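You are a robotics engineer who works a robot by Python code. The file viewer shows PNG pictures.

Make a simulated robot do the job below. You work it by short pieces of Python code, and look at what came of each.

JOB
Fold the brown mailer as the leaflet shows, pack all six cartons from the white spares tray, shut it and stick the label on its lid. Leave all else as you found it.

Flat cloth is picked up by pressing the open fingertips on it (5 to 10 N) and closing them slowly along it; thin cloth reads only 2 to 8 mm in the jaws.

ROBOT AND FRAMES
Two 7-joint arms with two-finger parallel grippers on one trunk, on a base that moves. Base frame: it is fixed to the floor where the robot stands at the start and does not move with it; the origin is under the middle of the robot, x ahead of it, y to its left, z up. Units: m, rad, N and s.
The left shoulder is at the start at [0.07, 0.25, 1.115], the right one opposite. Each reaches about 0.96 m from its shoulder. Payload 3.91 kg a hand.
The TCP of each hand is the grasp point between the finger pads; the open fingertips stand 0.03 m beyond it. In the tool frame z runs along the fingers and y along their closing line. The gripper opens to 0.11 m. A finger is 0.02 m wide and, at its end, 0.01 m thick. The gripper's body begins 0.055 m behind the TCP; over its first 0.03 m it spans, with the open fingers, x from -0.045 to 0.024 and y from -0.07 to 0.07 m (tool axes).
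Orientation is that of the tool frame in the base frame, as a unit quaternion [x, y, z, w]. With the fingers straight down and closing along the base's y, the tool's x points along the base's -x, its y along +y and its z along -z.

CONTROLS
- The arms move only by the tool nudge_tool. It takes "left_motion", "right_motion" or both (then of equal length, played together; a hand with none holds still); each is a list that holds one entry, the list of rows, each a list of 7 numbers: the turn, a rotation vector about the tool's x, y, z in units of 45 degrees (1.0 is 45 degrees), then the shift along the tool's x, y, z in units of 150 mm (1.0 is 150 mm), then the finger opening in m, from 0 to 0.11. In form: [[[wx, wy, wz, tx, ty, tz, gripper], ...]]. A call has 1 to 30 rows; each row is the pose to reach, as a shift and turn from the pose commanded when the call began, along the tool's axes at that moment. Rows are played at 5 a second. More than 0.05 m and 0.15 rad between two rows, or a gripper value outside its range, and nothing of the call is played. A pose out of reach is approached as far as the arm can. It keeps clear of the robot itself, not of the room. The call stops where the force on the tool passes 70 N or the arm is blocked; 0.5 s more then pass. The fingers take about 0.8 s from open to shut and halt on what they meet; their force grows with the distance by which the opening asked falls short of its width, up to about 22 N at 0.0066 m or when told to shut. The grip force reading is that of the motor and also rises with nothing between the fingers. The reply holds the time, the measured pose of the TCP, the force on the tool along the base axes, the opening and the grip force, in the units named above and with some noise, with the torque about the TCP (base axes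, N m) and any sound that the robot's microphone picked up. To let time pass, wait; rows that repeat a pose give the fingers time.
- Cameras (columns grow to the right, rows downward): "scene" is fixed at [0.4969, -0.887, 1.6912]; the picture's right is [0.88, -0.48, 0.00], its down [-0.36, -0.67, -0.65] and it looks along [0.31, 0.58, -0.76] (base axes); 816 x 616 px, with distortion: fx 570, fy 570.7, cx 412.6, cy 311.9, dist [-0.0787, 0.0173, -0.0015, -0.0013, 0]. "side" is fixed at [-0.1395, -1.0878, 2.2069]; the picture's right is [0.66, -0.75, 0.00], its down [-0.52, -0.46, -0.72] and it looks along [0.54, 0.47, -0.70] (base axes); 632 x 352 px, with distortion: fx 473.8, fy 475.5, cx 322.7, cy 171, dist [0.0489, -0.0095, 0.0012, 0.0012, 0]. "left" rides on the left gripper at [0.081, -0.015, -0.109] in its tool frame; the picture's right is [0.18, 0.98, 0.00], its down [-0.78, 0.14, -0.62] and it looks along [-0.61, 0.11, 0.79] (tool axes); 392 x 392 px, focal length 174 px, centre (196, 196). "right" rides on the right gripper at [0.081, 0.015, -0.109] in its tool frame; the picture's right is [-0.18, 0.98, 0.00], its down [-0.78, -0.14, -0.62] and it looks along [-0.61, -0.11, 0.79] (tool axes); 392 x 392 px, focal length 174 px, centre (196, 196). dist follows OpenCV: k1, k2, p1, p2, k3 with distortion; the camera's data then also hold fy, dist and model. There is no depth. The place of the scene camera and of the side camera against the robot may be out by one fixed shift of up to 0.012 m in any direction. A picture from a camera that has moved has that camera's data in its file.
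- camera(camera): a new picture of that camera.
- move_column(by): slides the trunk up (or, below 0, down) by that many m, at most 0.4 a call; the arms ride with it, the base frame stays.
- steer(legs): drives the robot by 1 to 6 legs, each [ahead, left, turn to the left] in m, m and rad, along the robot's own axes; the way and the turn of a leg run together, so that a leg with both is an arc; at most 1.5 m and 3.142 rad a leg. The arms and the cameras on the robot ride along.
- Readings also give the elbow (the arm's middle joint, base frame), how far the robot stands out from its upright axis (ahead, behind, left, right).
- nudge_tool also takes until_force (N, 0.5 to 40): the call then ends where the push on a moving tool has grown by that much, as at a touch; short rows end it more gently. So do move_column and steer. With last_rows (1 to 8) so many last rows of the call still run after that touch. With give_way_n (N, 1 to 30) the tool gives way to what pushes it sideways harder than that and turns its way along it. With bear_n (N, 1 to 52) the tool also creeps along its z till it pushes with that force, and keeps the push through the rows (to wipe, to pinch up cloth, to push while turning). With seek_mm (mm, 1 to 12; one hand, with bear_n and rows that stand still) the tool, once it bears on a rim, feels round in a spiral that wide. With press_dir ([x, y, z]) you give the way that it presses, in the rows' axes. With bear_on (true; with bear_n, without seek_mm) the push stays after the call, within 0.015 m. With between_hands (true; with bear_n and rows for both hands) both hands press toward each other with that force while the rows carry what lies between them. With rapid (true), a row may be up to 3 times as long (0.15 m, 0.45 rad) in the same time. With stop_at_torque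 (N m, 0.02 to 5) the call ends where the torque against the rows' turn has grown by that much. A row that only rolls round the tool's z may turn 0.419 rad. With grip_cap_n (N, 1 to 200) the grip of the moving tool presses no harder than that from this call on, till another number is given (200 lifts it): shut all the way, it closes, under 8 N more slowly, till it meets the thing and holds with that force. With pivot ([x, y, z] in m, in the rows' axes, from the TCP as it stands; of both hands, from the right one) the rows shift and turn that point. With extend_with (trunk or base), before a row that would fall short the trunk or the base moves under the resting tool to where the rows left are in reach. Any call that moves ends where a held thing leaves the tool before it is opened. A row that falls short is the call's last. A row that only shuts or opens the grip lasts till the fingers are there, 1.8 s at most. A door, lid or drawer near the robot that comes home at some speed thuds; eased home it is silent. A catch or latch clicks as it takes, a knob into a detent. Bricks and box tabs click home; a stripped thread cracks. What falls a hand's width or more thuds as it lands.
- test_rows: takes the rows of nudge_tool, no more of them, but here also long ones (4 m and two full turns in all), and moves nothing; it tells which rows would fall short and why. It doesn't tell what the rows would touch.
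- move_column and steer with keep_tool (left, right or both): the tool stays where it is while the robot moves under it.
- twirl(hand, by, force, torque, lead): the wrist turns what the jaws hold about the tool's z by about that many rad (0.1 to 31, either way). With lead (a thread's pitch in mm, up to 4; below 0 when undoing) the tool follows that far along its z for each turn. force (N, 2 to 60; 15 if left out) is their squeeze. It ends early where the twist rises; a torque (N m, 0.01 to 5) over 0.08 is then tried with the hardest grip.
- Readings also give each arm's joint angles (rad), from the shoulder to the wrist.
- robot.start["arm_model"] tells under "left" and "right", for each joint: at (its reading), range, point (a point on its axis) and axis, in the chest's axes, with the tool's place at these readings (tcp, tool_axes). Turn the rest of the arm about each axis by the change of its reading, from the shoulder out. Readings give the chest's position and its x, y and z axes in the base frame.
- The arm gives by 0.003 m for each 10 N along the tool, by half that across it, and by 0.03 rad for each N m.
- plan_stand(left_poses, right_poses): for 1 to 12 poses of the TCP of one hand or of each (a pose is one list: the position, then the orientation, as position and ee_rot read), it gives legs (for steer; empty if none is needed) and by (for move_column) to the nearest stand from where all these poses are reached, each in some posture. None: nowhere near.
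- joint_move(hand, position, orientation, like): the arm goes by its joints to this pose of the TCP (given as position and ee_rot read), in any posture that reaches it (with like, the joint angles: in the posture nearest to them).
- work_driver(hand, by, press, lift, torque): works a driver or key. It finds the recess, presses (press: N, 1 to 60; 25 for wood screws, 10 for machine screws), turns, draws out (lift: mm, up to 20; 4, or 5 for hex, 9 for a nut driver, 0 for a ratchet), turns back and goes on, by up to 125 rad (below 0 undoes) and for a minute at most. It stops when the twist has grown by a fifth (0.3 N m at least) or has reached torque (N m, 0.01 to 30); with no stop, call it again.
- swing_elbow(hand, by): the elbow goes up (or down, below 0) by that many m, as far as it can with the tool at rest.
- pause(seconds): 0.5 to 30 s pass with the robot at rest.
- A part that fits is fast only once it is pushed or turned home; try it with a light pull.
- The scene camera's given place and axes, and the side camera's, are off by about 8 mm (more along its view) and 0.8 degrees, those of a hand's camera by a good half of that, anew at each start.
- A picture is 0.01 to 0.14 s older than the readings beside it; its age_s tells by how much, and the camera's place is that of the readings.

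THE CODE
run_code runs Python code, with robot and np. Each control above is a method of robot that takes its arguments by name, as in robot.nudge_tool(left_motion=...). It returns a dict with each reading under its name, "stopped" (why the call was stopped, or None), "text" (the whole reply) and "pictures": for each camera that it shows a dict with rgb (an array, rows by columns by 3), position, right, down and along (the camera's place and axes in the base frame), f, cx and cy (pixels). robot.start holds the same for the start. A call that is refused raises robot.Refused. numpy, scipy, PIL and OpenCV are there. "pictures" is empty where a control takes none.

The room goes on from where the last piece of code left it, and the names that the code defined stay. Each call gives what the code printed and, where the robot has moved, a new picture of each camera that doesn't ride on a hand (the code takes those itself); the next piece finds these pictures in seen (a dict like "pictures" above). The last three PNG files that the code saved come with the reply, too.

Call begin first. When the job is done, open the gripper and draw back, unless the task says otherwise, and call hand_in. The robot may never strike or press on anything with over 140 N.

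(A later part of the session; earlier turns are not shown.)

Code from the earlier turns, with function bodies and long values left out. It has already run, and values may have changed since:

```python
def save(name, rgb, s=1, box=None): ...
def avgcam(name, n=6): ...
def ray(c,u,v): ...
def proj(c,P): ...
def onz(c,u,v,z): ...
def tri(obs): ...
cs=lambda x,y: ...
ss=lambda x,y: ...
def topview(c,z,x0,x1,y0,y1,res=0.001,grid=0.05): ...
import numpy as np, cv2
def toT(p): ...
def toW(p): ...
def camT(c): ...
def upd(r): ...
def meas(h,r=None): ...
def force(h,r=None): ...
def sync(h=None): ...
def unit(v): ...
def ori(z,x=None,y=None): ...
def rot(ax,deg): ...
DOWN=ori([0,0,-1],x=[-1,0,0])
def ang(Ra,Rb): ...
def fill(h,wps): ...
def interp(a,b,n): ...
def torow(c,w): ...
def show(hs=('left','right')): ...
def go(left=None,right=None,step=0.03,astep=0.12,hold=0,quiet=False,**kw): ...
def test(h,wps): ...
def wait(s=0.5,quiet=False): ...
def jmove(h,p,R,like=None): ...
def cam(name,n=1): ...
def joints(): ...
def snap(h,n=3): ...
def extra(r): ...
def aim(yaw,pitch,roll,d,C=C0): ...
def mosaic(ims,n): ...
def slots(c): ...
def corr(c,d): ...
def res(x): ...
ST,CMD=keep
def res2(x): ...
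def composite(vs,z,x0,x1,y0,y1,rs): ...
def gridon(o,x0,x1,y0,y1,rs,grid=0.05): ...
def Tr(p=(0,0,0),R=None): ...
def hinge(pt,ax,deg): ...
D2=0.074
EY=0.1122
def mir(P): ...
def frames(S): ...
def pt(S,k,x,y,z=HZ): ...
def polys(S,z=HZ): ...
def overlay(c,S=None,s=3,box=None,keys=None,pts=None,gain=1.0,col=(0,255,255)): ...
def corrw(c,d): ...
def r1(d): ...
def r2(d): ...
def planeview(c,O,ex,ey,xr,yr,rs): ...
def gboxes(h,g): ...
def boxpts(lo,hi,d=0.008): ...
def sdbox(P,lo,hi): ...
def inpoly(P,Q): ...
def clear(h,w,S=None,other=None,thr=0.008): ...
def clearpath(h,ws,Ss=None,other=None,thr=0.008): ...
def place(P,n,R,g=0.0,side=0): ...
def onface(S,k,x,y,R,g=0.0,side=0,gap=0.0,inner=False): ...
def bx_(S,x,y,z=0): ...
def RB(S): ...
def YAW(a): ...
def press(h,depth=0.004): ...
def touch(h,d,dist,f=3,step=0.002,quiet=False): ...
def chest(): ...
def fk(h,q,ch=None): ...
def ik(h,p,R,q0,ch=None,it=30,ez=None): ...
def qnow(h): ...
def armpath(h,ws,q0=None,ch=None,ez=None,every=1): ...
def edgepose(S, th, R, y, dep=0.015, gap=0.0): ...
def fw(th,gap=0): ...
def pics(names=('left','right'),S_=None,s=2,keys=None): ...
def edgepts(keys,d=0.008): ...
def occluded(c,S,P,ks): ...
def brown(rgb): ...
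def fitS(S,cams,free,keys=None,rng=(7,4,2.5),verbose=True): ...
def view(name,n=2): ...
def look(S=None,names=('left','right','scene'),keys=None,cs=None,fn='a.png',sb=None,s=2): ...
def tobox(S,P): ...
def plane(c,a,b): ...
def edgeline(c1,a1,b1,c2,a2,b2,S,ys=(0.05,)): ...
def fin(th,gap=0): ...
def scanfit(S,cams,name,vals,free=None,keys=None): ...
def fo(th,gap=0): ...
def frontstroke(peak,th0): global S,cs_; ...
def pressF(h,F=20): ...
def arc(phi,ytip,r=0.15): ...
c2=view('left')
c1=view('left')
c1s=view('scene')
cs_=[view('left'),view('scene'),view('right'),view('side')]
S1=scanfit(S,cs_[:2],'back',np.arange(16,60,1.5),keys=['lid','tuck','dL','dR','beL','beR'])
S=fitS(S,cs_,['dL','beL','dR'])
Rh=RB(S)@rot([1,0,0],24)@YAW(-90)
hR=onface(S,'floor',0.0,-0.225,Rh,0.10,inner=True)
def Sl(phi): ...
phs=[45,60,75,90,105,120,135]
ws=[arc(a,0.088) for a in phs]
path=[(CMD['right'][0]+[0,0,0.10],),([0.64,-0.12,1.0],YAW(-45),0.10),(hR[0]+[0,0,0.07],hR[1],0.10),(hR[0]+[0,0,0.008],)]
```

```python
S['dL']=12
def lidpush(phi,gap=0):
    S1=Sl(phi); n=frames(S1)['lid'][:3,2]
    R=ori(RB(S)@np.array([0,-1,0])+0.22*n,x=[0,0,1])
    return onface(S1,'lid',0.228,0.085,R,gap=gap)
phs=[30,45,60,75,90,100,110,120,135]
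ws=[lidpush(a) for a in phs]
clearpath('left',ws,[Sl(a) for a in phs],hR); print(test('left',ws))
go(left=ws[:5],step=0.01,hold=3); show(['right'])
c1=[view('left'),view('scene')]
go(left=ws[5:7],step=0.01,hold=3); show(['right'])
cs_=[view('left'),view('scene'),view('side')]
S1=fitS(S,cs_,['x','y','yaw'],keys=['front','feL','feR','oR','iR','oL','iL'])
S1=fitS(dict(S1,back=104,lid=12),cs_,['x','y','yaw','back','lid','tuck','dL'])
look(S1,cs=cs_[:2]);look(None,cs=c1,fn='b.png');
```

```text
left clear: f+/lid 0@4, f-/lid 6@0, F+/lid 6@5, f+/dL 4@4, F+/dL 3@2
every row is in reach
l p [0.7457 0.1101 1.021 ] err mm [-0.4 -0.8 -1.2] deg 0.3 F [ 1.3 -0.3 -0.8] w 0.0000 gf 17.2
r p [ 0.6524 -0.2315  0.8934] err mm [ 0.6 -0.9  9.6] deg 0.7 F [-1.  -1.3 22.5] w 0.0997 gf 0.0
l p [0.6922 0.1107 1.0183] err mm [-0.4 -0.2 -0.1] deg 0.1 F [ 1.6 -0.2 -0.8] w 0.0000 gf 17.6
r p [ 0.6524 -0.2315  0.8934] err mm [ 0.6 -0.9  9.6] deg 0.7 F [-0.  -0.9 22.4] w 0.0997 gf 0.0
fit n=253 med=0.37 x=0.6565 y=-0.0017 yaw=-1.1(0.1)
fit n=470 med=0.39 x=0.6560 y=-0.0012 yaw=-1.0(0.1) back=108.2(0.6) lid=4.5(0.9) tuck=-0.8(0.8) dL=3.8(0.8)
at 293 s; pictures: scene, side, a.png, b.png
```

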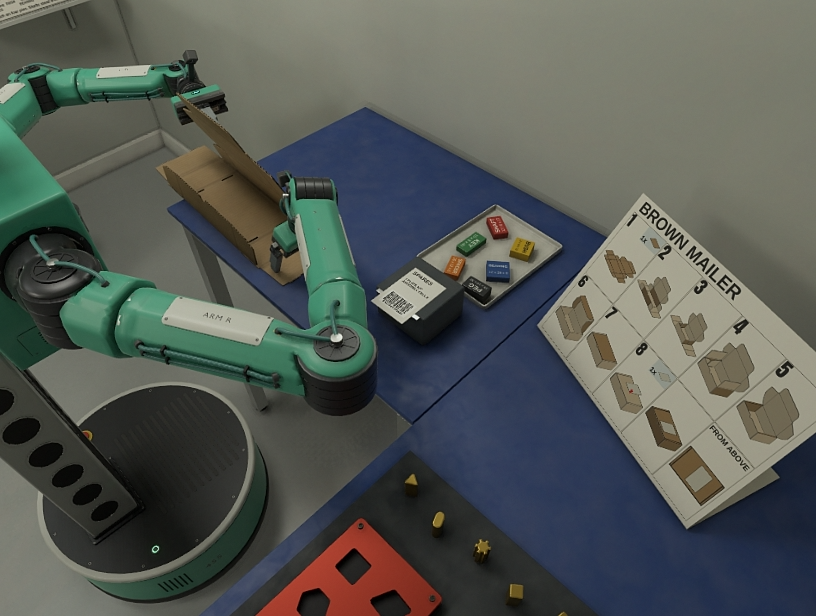

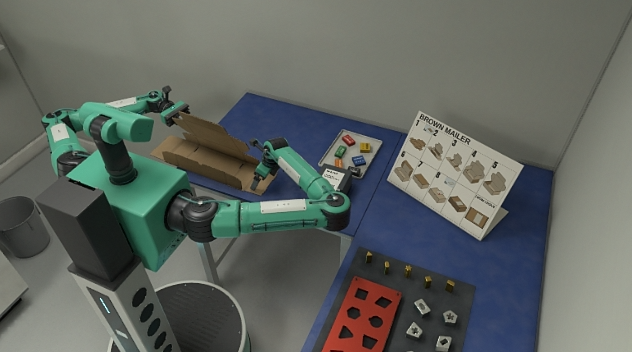

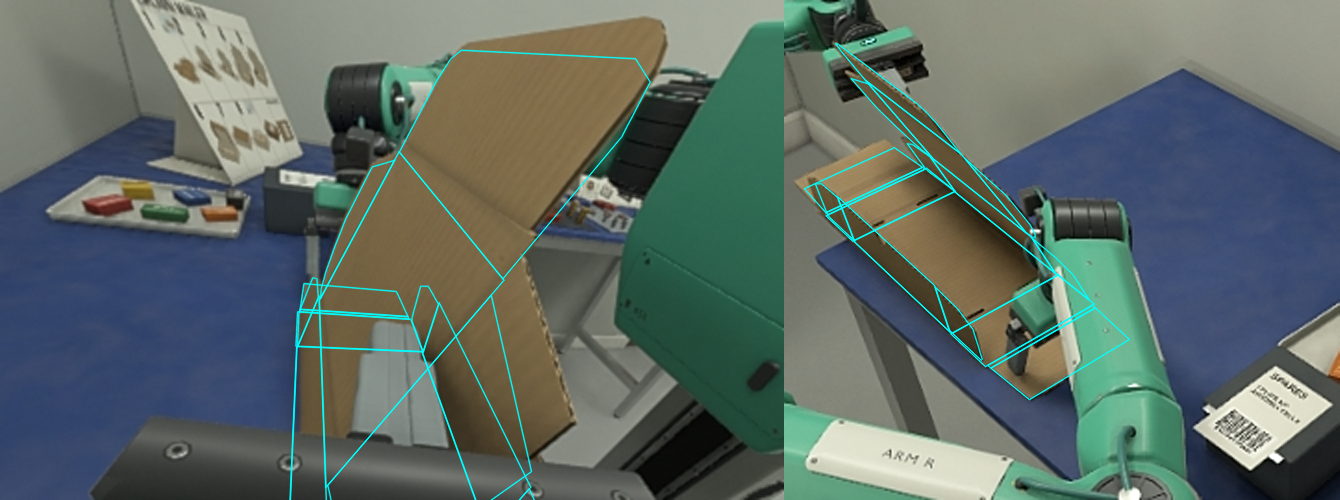

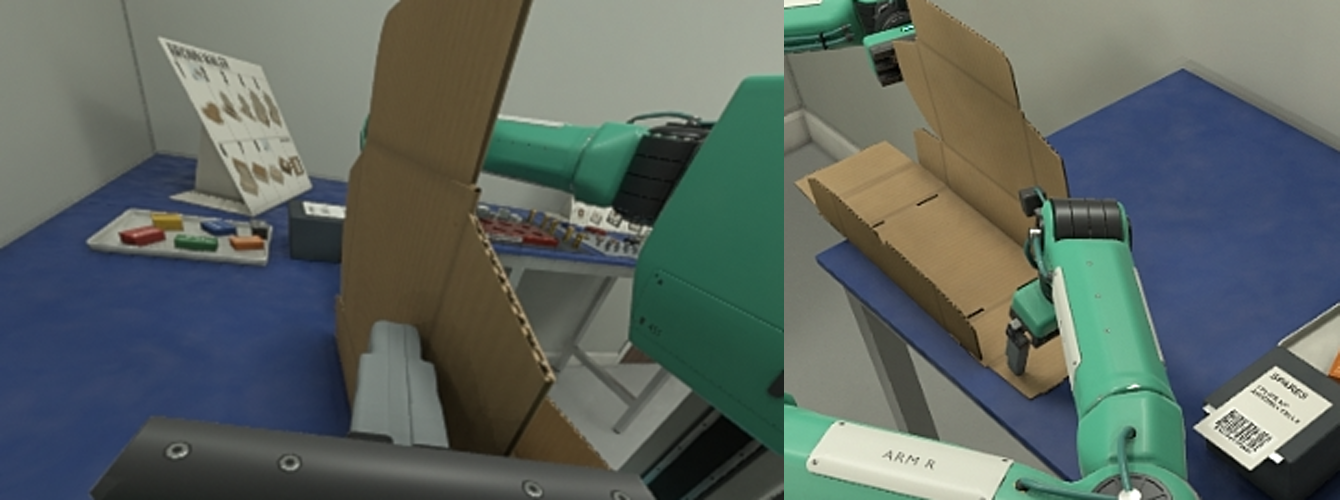

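```python
S.update(x=S1['x'],y=S1['y'],yaw=S1['yaw'])
def backstroke(peak,ph0,retreat=72):
    global S,cs_,c1
    phs=list(np.arange(ph0,peak-3,10))+[peak]
    go(left=[lidpush(a) for a in phs],step=0.01,hold=4); show(['right'])
    c1=[view('left'),view('scene')]
    go(left=[lidpush(a) for a in np.arange(peak-10,retreat,-10)]+[lidpush(retreat)],step=0.012,hold=3)
    cs_=[view('left'),view('scene'),view('side')]
    S1=fitS(S,cs_,['x','y','yaw'],keys=['front','feL','feR','oR','iR','oL','iL'])
    S1=scanfit(dict(S1,lid=0,tuck=0),cs_[:2],'back',np.arange(76,102,1.5),keys=['lid','tuck','dR','beL','beR'])
    S=fitS(S1,cs_,['x','y','yaw','back','lid','tuck','dL'])
backstroke(128,118)
look(S,cs=cs_[:2]);look(None,cs=c1,fn='b.png');
```

```text
l p [0.6521 0.1093 0.9973] err mm [ 0.  -0.8  0.5] deg 0.2 F [ 1.9 -0.  -0.2] w 0.0000 gf 16.8
r p [ 0.6524 -0.2315  0.8934] err mm [ 0.6 -0.9  9.6] deg 0.7 F [-0.1 -0.8 22.5] w 0.0997 gf 0.1
l p [0.7951 0.1071 0.9956] err mm [-0.4 -1.  -0.3] deg 0.4 F [0.5 0.2 0.1] w 0.0000 gf 17.1
fit n=301 med=0.26 x=0.6528 y=0.0013 yaw=0.2(0.1)
scan back [(82.0, np.float64(79.0)), (83.5, np.float64(54.8)), (80.5, np.float64(51.9)), (85.0, np.float64(26.2))]
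fit n=537 med=0.26 x=0.6530 y=0.0014 yaw=0.2(0.1) back=82.2(0.5) lid=-0.1(0.7) tuck=-1.0(0.9) dL=3.0(0.7)
at 299 s; pictures: scene, side, a.png, b.png
```

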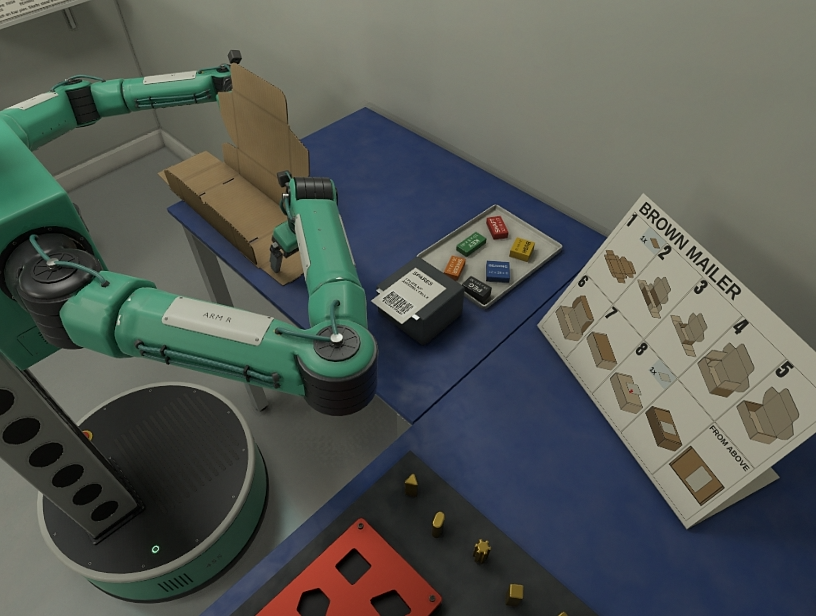

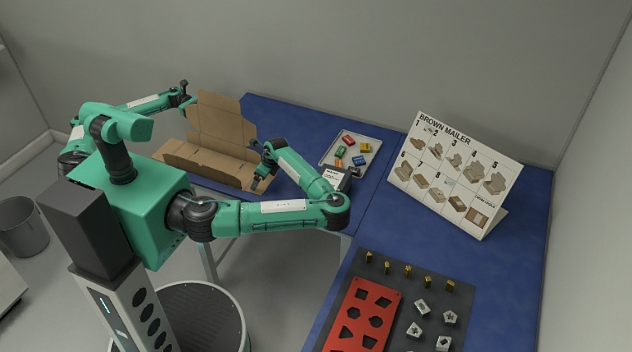

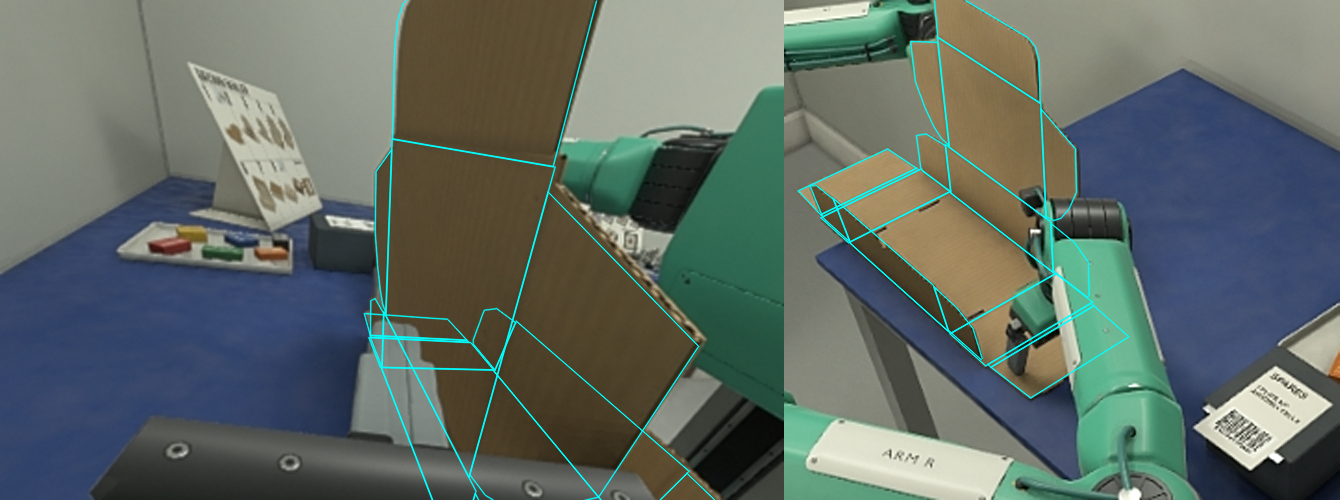

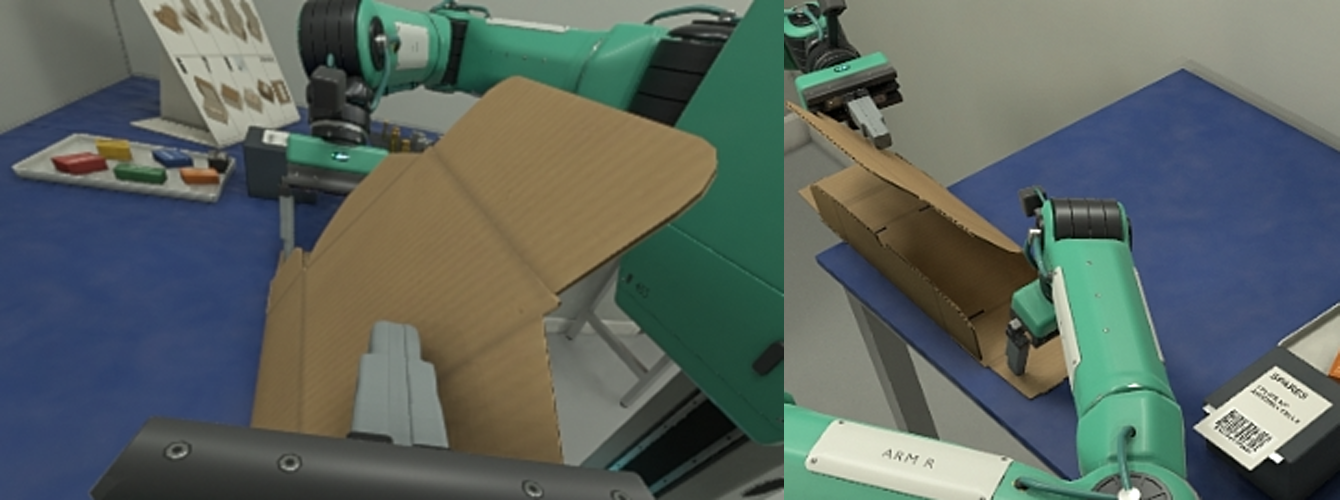

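```python
backstroke(133,85,75)
look(S,cs=cs_[:2]);
```

```text
l p [0.6351 0.1123 0.989 ] err mm [-1.1 -0.3  0.6] deg 0.1 F [ 1.  -0.3  1. ] w 0.0000 gf 17.3
r p [ 0.6524 -0.2315  0.8934] err mm [ 0.6 -0.9  9.6] deg 0.7 F [ 0.  -0.9 22.5] w 0.0997 gf 0.1
l p [0.7818 0.1134 0.9991] err mm [-0.8 -0.2  0.5] deg 0.2 F [ 0.  -0.1  0. ] w 0.0000 gf 16.8
fit n=302 med=0.25 x=0.6529 y=0.0012 yaw=0.2(0.1)
scan back [(94.0, np.float64(79.4)), (95.5, np.float64(66.7)), (92.5, np.float64(50.8)), (91.0, np.float64(41.7))]
fit n=558 med=0.26 x=0.6529 y=0.0017 yaw=0.1(0.1) back=94.2(0.5) lid=0.2(0.8) tuck=0.8(0.7) dL=3.4(0.5)
at 308 s; pictures: scene, side, a.png
```

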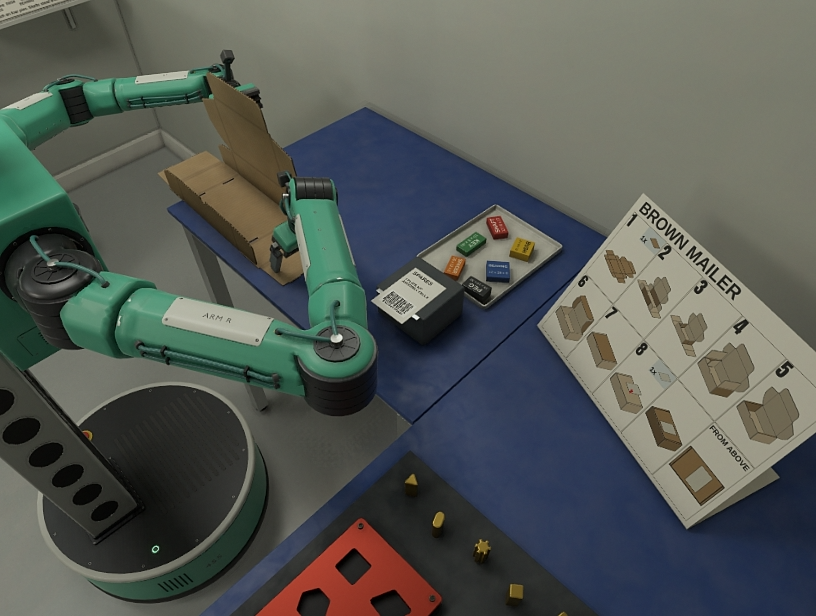

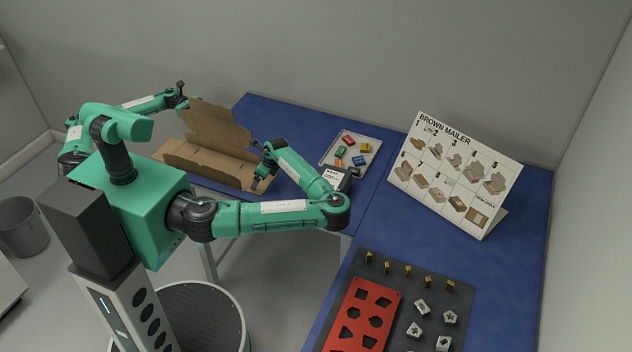

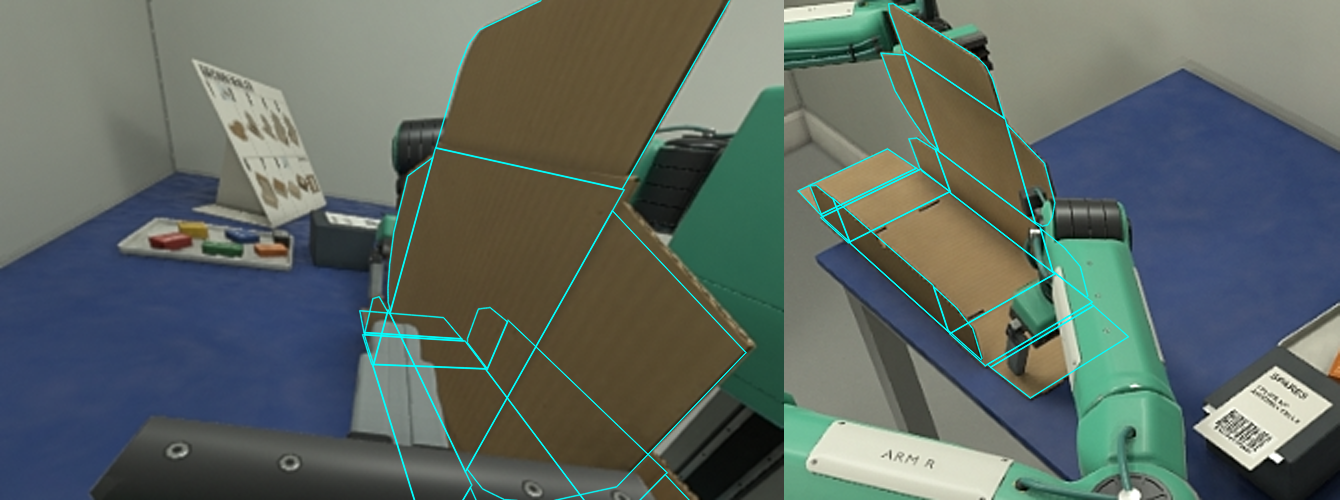

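```python
S.update(lid=0,tuck=0)
def lidpull(phi,gap=0,y=0.085):
    S1=dict(S,back=phi,lid=0); n=frames(S1)['lid'][:3,2]
    R=ori(RB(S)@np.array([0,-1,0])-0.25*n,x=[0,0,1])
    return onface(S1,'lid',0.228,y,R,gap=gap,inner=True)
p,R,g=CMD['left']
a=lidpull(97,0.012)
path=[(p+[0,0.11,0],),(a[0]+[0,0.11,0],a[1]),a]
dense=[]; prev=CMD['left']
for w in fill('left',path): dense+=interp(prev,w,5); prev=w
clearpath('left',dense,S,CMD['right']); print(test('left',path+[lidpull(72)]))
go(left=path,quiet=True)
def pullstroke(peak):
    global S,cs_
    go(left=[lidpull(92),lidpull(peak)],step=0.008,hold=3)
    go(left=[a],step=0.008,hold=3,quiet=True)
    cs_=[view('left'),view('scene'),view('side')]
    S1=scanfit(S,cs_[:2],'back',np.arange(80,98,1.5),keys=['lid','tuck','dR','beL','beR'])
    S=fitS(S1,cs_,['x','y','yaw','back','lid'])
for pk_ in (79,76,73,70):
    pullstroke(pk_)
    if S['back']+S['lid']*0.6<90: break
look(S,cs=cs_[:2]);
```

```text
left clear: 
every row is in reach
l p [0.7368 0.1125 1.0256] err mm [-1.  -0.6  1.3] deg 0.4 F [ 0.   0.4 -0. ] w 0.0000 gf 17.2
scan back [(80.0, np.float64(71.2)), (81.5, np.float64(40.9)), (83.0, np.float64(32.4)), (84.5, np.float64(29.0))]
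fit n=543 med=0.41 x=0.6527 y=-0.0005 yaw=0.0(0.1) back=81.4(0.4) lid=-3.3(0.6)
at 316 s; pictures: scene, side, a.png
```

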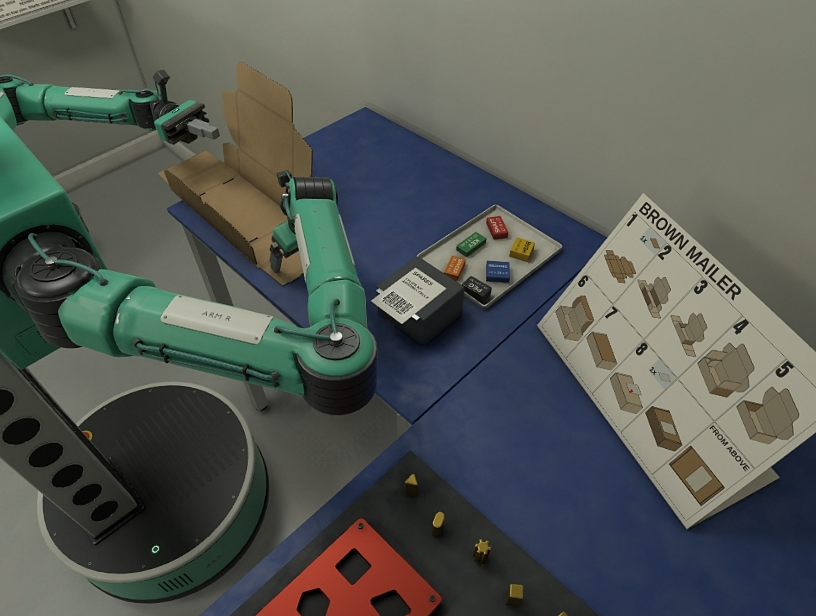

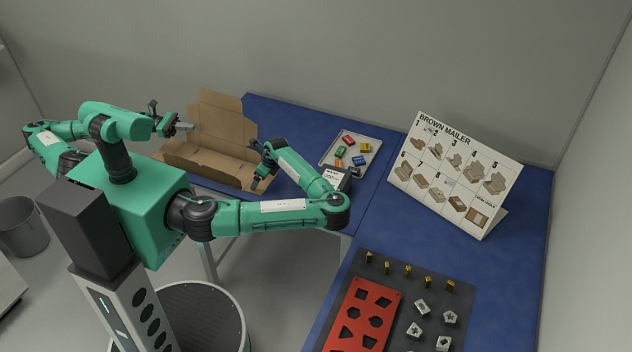

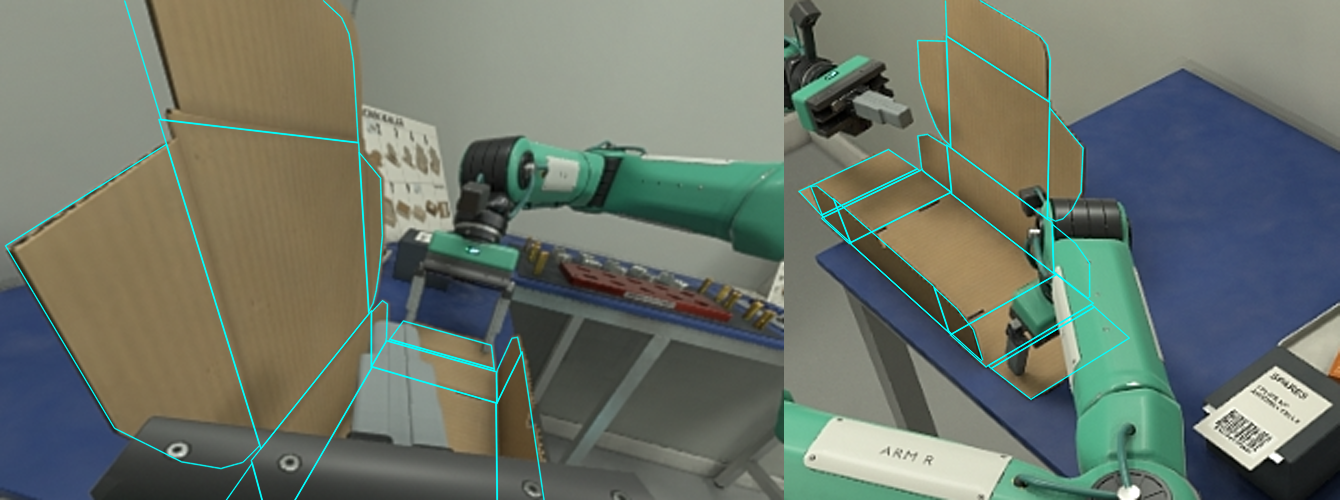

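```python
S.update(back=80.5,lid=-1)
def earpose(S,k,al,gap=0,r=0.052,hgt=0.03,tilt=1.1):
    S1=dict(S,**{k:al}); sg=1 if k[2]=='L' else -1; sx=-1 if k[0]=='f' else 1
    push=frames(S1)[k][:3,2]
    R=ori(RB(S)@np.array([0,-sg*tilt,-1])+0.3*push,x=RB(S)@np.array([0,-sg,0.3]))
    return onface(S1,k,sx*(D2+hgt),sg*(EY+r),R,gap=gap)
def densify(h,path,n=4,start=None):
    out=[]; prev=start or CMD[h]
    for w in fill(h,path): out+=interp(prev,w,n); prev=w
    return out
hR=(bx_(S,0.0,-0.03,0.033),RB(S)@DOWN,0.09)
als=[0,15,30,45,60,75,90,105,120,132]
for k in ('feL','beL'):
    ws=[earpose(S,k,a) for a in als]
    clearpath('left',ws,[dict(S,**{k:a}) for a in als],hR); armpath('left',ws,every=4)
p,R,g=CMD['left']
go(left=[(p+[-0.02,0.14,0.0],)],quiet=True)
path=[(CMD['right'][0]+[0,0,0.10],),([0.63,-0.17,1.01],YAW(-45),0.09),(hR[0]+[0,0,0.12],hR[1],0.09),(hR[0]+[0,0,0.008],)]
clearpath('right',densify('right',path),S,CMD['left']); armpath('right',path)
```

```text
left clear: f-/feL 0@6, F-/feL 1@0, f+/feL 0@6
0 [ 1.48  1.47 -1.7   2.45 -1.35  0.65 -0.82] elb [0.31 0.61 1.09]  
4 [ 1.43  1.33 -1.69  2.24 -1.03  0.66 -1.07] elb [0.36 0.6  1.08]  
8 [ 1.46  1.11 -1.69  2.1  -0.92  0.77 -0.95] elb [0.44 0.57 1.08]  
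9 [ 1.47  1.08 -1.7   2.1  -0.92  0.78 -0.9 ] elb [0.45 0.56 1.08]  
left clear: f+/beL 0@0, F+/beL -2@0, f-/beL 0@6
0 [ 1.5   0.97 -1.65  1.64 -0.75  1.17 -1.11] elb [0.49 0.54 1.08]  
4 [ 1.45  1.1  -1.63  1.87 -0.77  0.94 -1.14] elb [0.44 0.57 1.07]  
8 [ 1.5   1.1  -1.71  2.09 -1.06  0.64 -0.95] elb [0.45 0.57 1.08]  
9 [ 1.52  1.07 -1.73  2.09 -1.14  0.6  -0.88] elb [0.45 0.56 1.09]  
right clear: 
0 [ 1.62  1.06 -1.46  2.12 -1.26  1.32 -0.51] elb [ 0.45 -0.62  1.11]  
1 [ 1.76  0.72 -1.5   2.11 -1.34  1.67 -0.95] elb [ 0.55 -0.53  1.16]  
2 [ 1.73  0.34 -1.47  1.87 -1.38  1.68 -1.61] elb [ 0.62 -0.4   1.16]  
3 [ 1.58  0.35 -1.6   1.91 -1.57  1.55 -1.59] elb [ 0.62 -0.4   1.1 ]
at 317 s; pictures: scene, side
```

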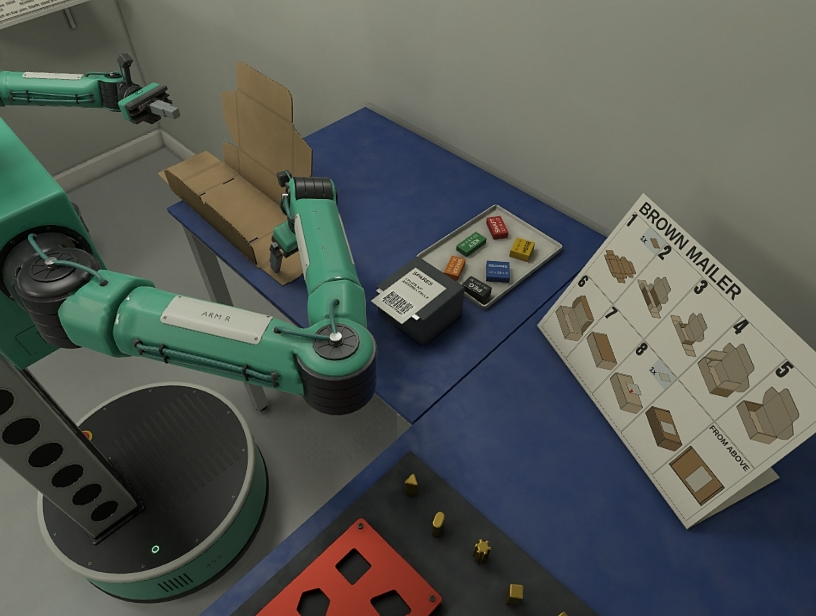

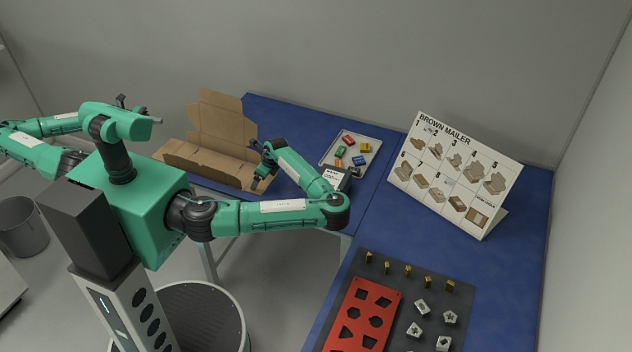

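```python
go(right=[(CMD['right'][0]+[0,0,0.10],),([0.66,-0.20,1.01],YAW(-45),0.09)],left=[(CMD['left'][0]+[0.0,0.04,0.0],)],quiet=True)
r=upd(robot.steer(legs=[[-0.08,0,0]])); sync()
cs_=[view('left'),view('scene'),view('side'),view('right')]
S=fitS(S,cs_,['x','y','yaw','back','lid','front'])
hR=(bx_(S,0.0,-0.03,0.033),RB(S)@DOWN,0.09)
go(right=[(hR[0]+[0,0,0.12],hR[1],0.09),(hR[0]+[0,0,0.008],)],quiet=True); pressF('right',16)
def earstroke(h,k,peak,a0=0,approach=True,back=70):
    global S,cs_,c1
    o='right' if h=='left' else 'left'
    als=list(np.arange(a0,peak-5,15))+[peak]; ws=[earpose(S,k,a) for a in als]
    if approach:
        a=earpose(S,k,a0,0.012); sg=1 if k[2]=='L' else -1
        path=[(a[0]+[0,sg*0.05,0.08],a[1],0.0),a]
        clearpath(h,densify(h,path),S,CMD[o]); go(**{h:path},quiet=True)
    go(**{h:ws},step=0.008,hold=4); c1=view(h)
    go(**{h:[earpose(S,k,a) for a in list(np.arange(peak-15,back,-15))+[back]]},step=0.008,hold=2,quiet=True)
    cs_=[view('left'),view('right'),view('scene')]
    S1=scanfit(S,cs_,k,np.arange(60,116,3.0),keys=[k])
    S=fitS(S1,cs_,['x','y','yaw','front','back',k])
earstroke('left','feL',122)
look(S,cs=cs_[:2]); look(dict(S,feL=122),cs=[c1,cs_[2]],fn='b.png');
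```

```text
fit n=758 med=0.41 x=0.6517 y=-0.0016 yaw=0.0(0.1) back=79.0(0.3) lid=0.1(0.5) front=89.4(0.3)
  STOPPED stopped in row 7 (right hand): the force on the tool changed by as much as was asked; the 
r p [ 0.6527 -0.0322  0.8927] err mm [-0.2 -0.1  7.1] deg 0.2 F [-1.6 -1.8 15.2] w 0.0895 gf 0.1
left clear: 
l p [0.6338 0.1136 0.9029] err mm [-0.4 -0.4  2.3] deg 0.3 F [-0.3  1.1  0.2] w 0.0000 gf 17.6
scan feL [(84.0, np.float64(11.4)), (87.0, np.float64(10.4)), (93.0, np.float64(8.8)), (96.0, np.float64(7.6))]
fit n=248 med=0.41 x=0.6519 y=-0.0010 yaw=0.1(0.1) front=87.7(0.2) back=80.2(0.1) feL=84.9(0.6)
at 338 s; pictures: scene, side, a.png, b.png
```

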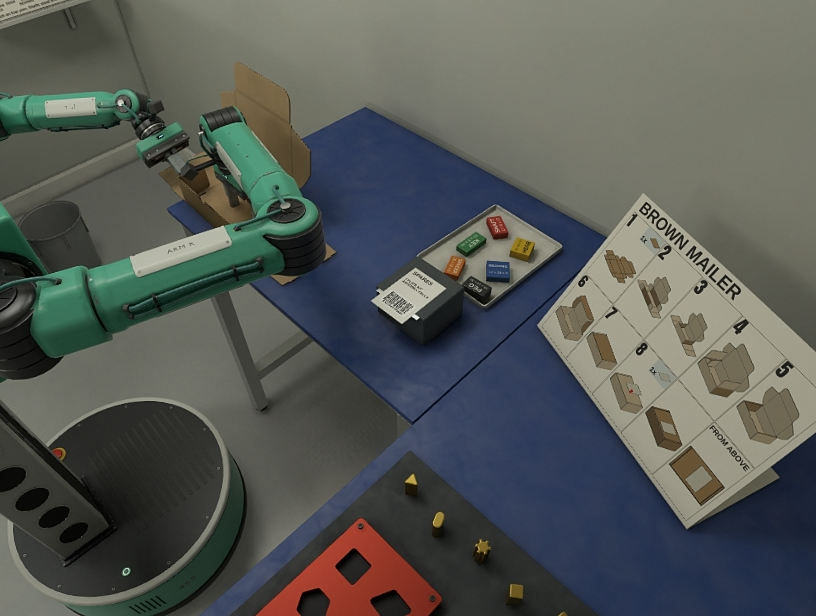

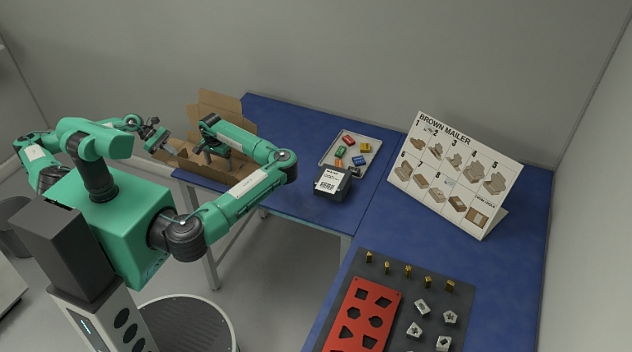

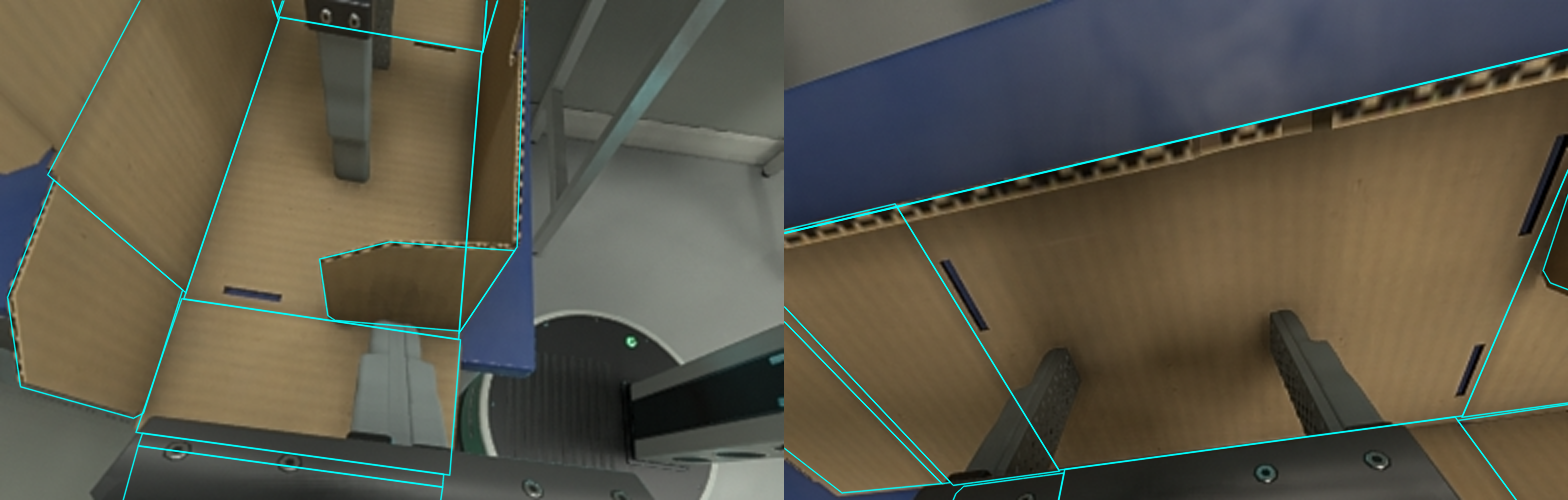

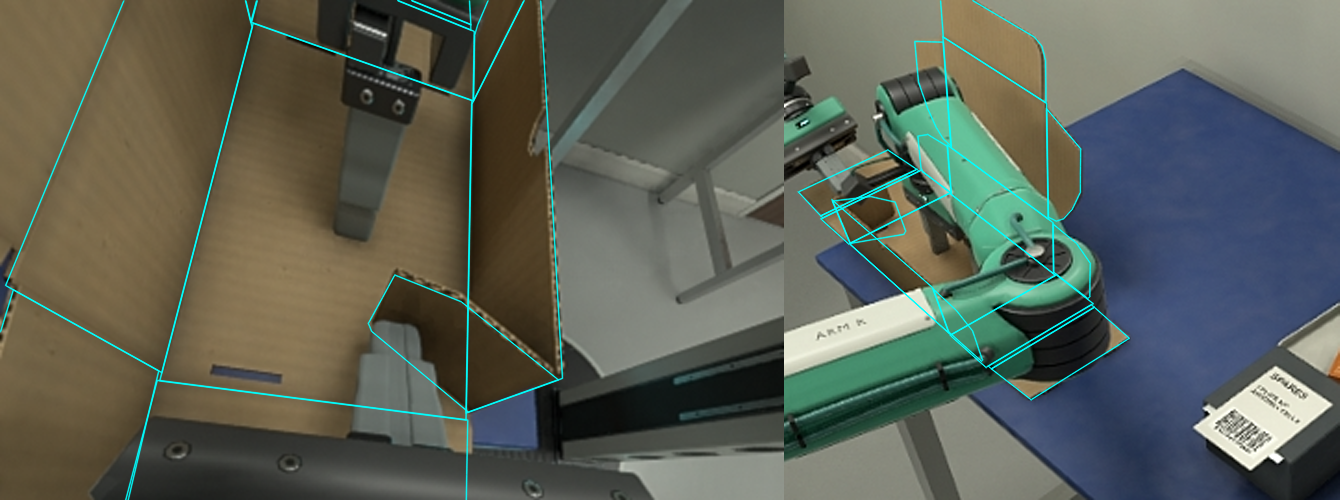

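```python
earstroke('left','feL',127,80,False)
go(left=[(CMD['left'][0]+[0,0.06,0.03],),(CMD['left'][0]+[0,0.07,0.10],)],quiet=True)
a=earpose(S,'beL',0,0.012)
path=[(a[0]+[-0.03,0.09,0.07],a[1],0.0),(a[0]+[0.0,0.07,0.03],a[1],0.0)]
clearpath('left',densify('left',path),S,CMD['right']); go(left=path,quiet=True)
go(left=[a],quiet=True)
earstroke('left','beL',126,0,False)
look(S,cs=cs_[:2]); look(dict(S,beL=126),cs=[c1,cs_[2]],fn='b.png');
```

```text
l p [0.6305 0.109  0.9024] err mm [-0.6 -1.5  0.5] deg 0.2 F [0.1 1.1 0.5] w 0.0000 gf 17.3
scan feL [(93.0, np.float64(15.6)), (96.0, np.float64(13.4)), (99.0, np.float64(10.8)), (90.0, np.float64(10.4))]
fit n=239 med=0.48 x=0.6508 y=-0.0014 yaw=0.1(0.1) front=88.0(0.2) back=79.9(0.2) feL=91.9(0.6)
left clear: 
l p [0.6736 0.1121 0.9101] err mm [-1.7  1.1  2.4] deg 0.3 F [-0.   1.3 -0. ] w 0.0000 gf 16.9
scan beL [(87.0, np.float64(8.3)), (84.0, np.float64(8.1)), (102.0, np.float64(7.2)), (99.0, np.float64(7.1))]
fit n=191 med=0.50 x=0.6510 y=-0.0025 yaw=-0.1(0.1) front=87.9(0.2) back=80.1(0.4) beL=84.1(0.8)
at 356 s; pictures: scene, side, a.png, b.png
```

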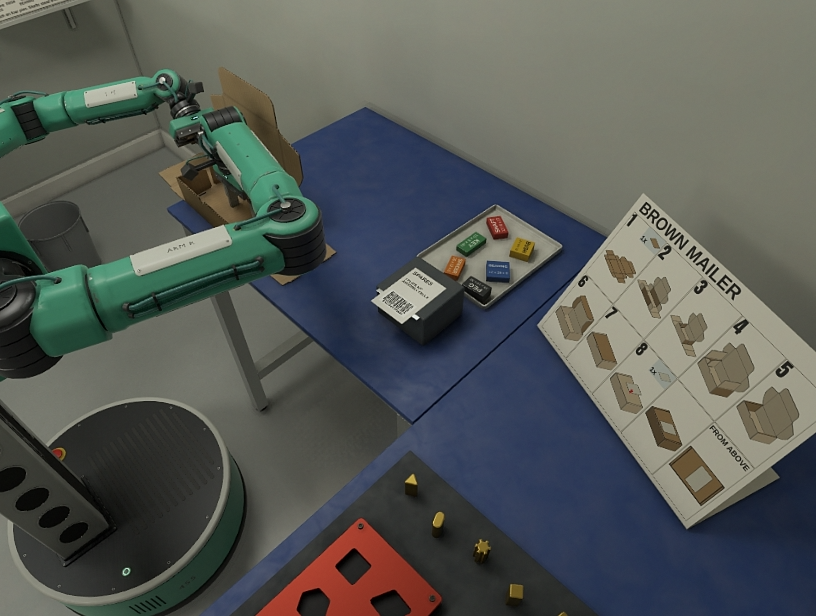

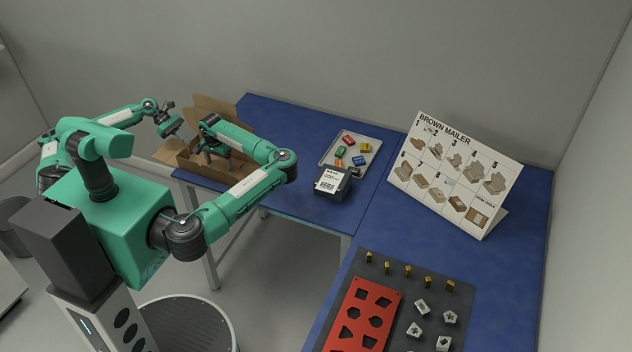

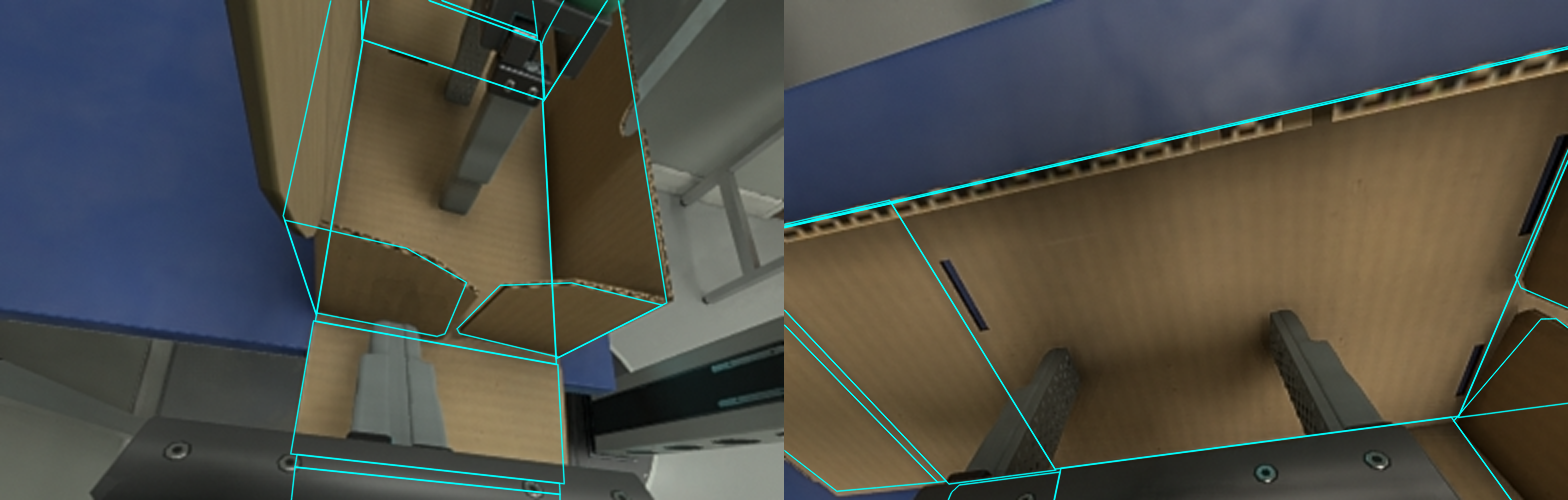

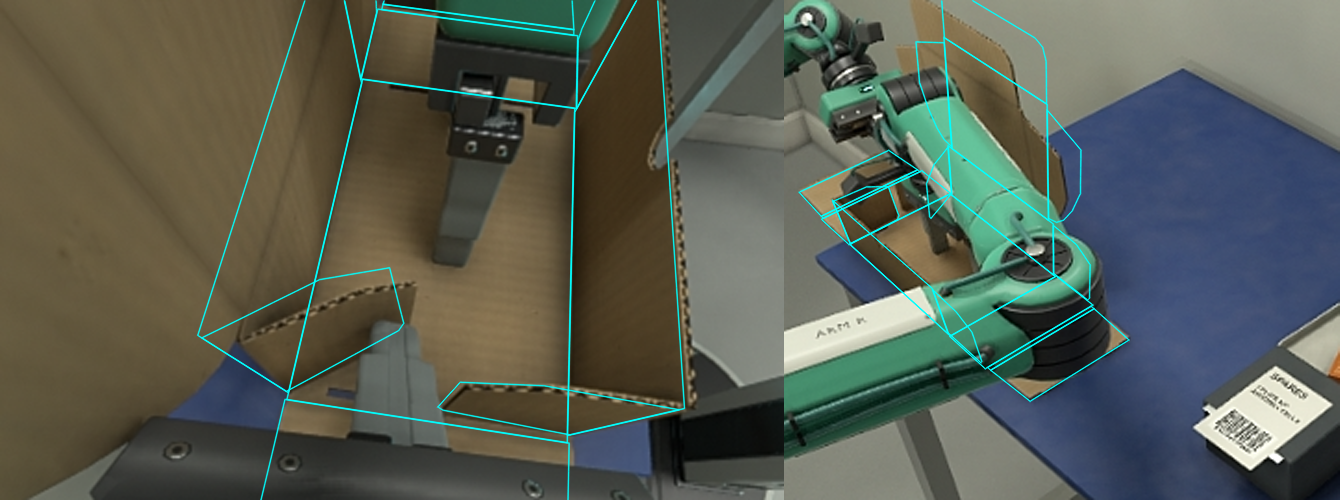

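```python
S=scanfit(S,cs_,'back',np.arange(84,98,1.0),keys=['lid','tuck','dR','dL','beL'])
S=fitS(dict(S,beL=86),cs_,['x','y','yaw','front','back','lid','beL','feL'])
look(S,cs=cs_[:2]);
```

```text
scan back [(88.0, np.float64(56.8)), (89.0, np.float64(54.9)), (87.0, np.float64(39.7)), (90.0, np.float64(31.6))]
fit n=260 med=0.37 x=0.6510 y=-0.0021 yaw=-0.2(0.1) front=87.9(0.2) back=88.5(0.4) lid=-0.5(0.5) beL=87.7(0.7) feL=91.0(0.5)
at 356 s; pictures: a.png
```

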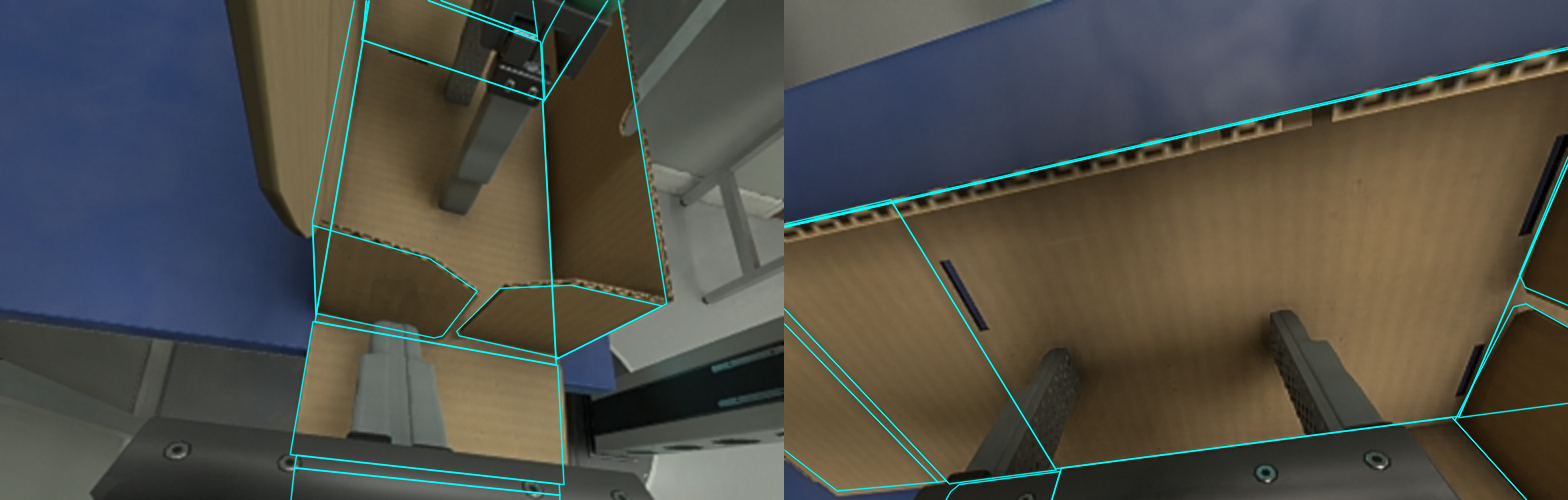

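```python
earstroke('left','beL',125,80,False)
go(left=[(CMD['left'][0]+[0,0.06,0.03],),(CMD['left'][0]+[-0.04,0.10,0.14],)],quiet=True)
go(right=[(CMD['right'][0]+[0,0,0.12],),([0.58,-0.25,1.04],YAW(0),0.0)],quiet=True)
hL=(bx_(S,-0.005,0.02,0.033),RB(S)@DOWN,0.09)
path=[([0.62,0.16,1.06],YAW(30),0.09),(hL[0]+[0,0,0.13],hL[1],0.09),(hL[0]+[0,0,0.008],)]
clearpath('left',densify('left',path),S,CMD['right']); armpath('left',path)
go(left=path,quiet=True); pressF('left',16)
for k in ('feR','beR'):
    ws=[earpose(S,k,a) for a in als]
    clearpath('right',ws,[dict(S,**{k:a}) for a in als],hL); armpath('right',ws,every=4)
```

```text
l p [0.67   0.11   0.9043] err mm [-0.5 -1.   3. ] deg 0.1 F [-0.6  0.3  0.1] w 0.0000 gf 17.7
scan beL [(90.0, np.float64(15.0)), (93.0, np.float64(15.0)), (96.0, np.float64(10.6)), (99.0, np.float64(8.2))]
fit n=272 med=0.47 x=0.6512 y=-0.0034 yaw=-0.2(0.0) front=87.8(0.2) back=87.3(0.1) beL=89.8(0.5)
left clear: 
0 [ 1.55  0.72 -1.13  1.9  -1.44  1.98 -1.41] elb [0.48 0.47 1.1 ]  [6]
1 [ 1.53  0.38 -1.22  1.72 -1.56  1.91 -1.81] elb [0.55 0.35 1.09]  
2 [ 1.36  0.42 -1.33  1.76 -1.73  1.76 -1.83] elb [0.53 0.36 1.03]  
  STOPPED stopped in row 7 (left hand): the force on the tool changed by as much as was asked; the c
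l p [0.6458 0.0149 0.8927] err mm [-0.1  0.2  7. ] deg 0.3 F [ 0.9 -0.4 14.9] w 0.0896 gf 0.4
right clear: f+/feR 0@6, F+/feR 1@0, f-/feR 0@6
0 [ 1.31  1.17 -1.46  2.27 -1.49  0.71 -0.61] elb [ 0.33 -0.64  1.05]  
4 [ 1.26  1.06 -1.42  2.05 -1.18  0.74 -0.88] elb [ 0.37 -0.62  1.03]  
8 [ 1.29  0.86 -1.43  1.87 -1.05  0.89 -0.82] elb [ 0.43 -0.57  1.02]  
9 [ 1.31  0.83 -1.44  1.86 -1.04  0.91 -0.78] elb [ 0.44 -0.57  1.02]  
right clear: f-/beR 0@0, F-/beR 1@0, f+/beR 1@9, body/dR 6@9
0 [ 1.39  0.72 -1.43  1.38 -0.89  1.28 -1.02] elb [ 0.47 -0.53  1.04]  
4 [ 1.3   0.85 -1.4   1.65 -0.92  1.03 -1.02] elb [ 0.43 -0.57  1.02]  
8 [ 1.33  0.86 -1.47  1.86 -1.18  0.74 -0.85] elb [ 0.43 -0.57  1.03]  
9 [ 1.35  0.83 -1.49  1.86 -1.25  0.71 -0.81] elb [ 0.44 -0.57  1.03]
at 376 s; pictures: scene, side
```

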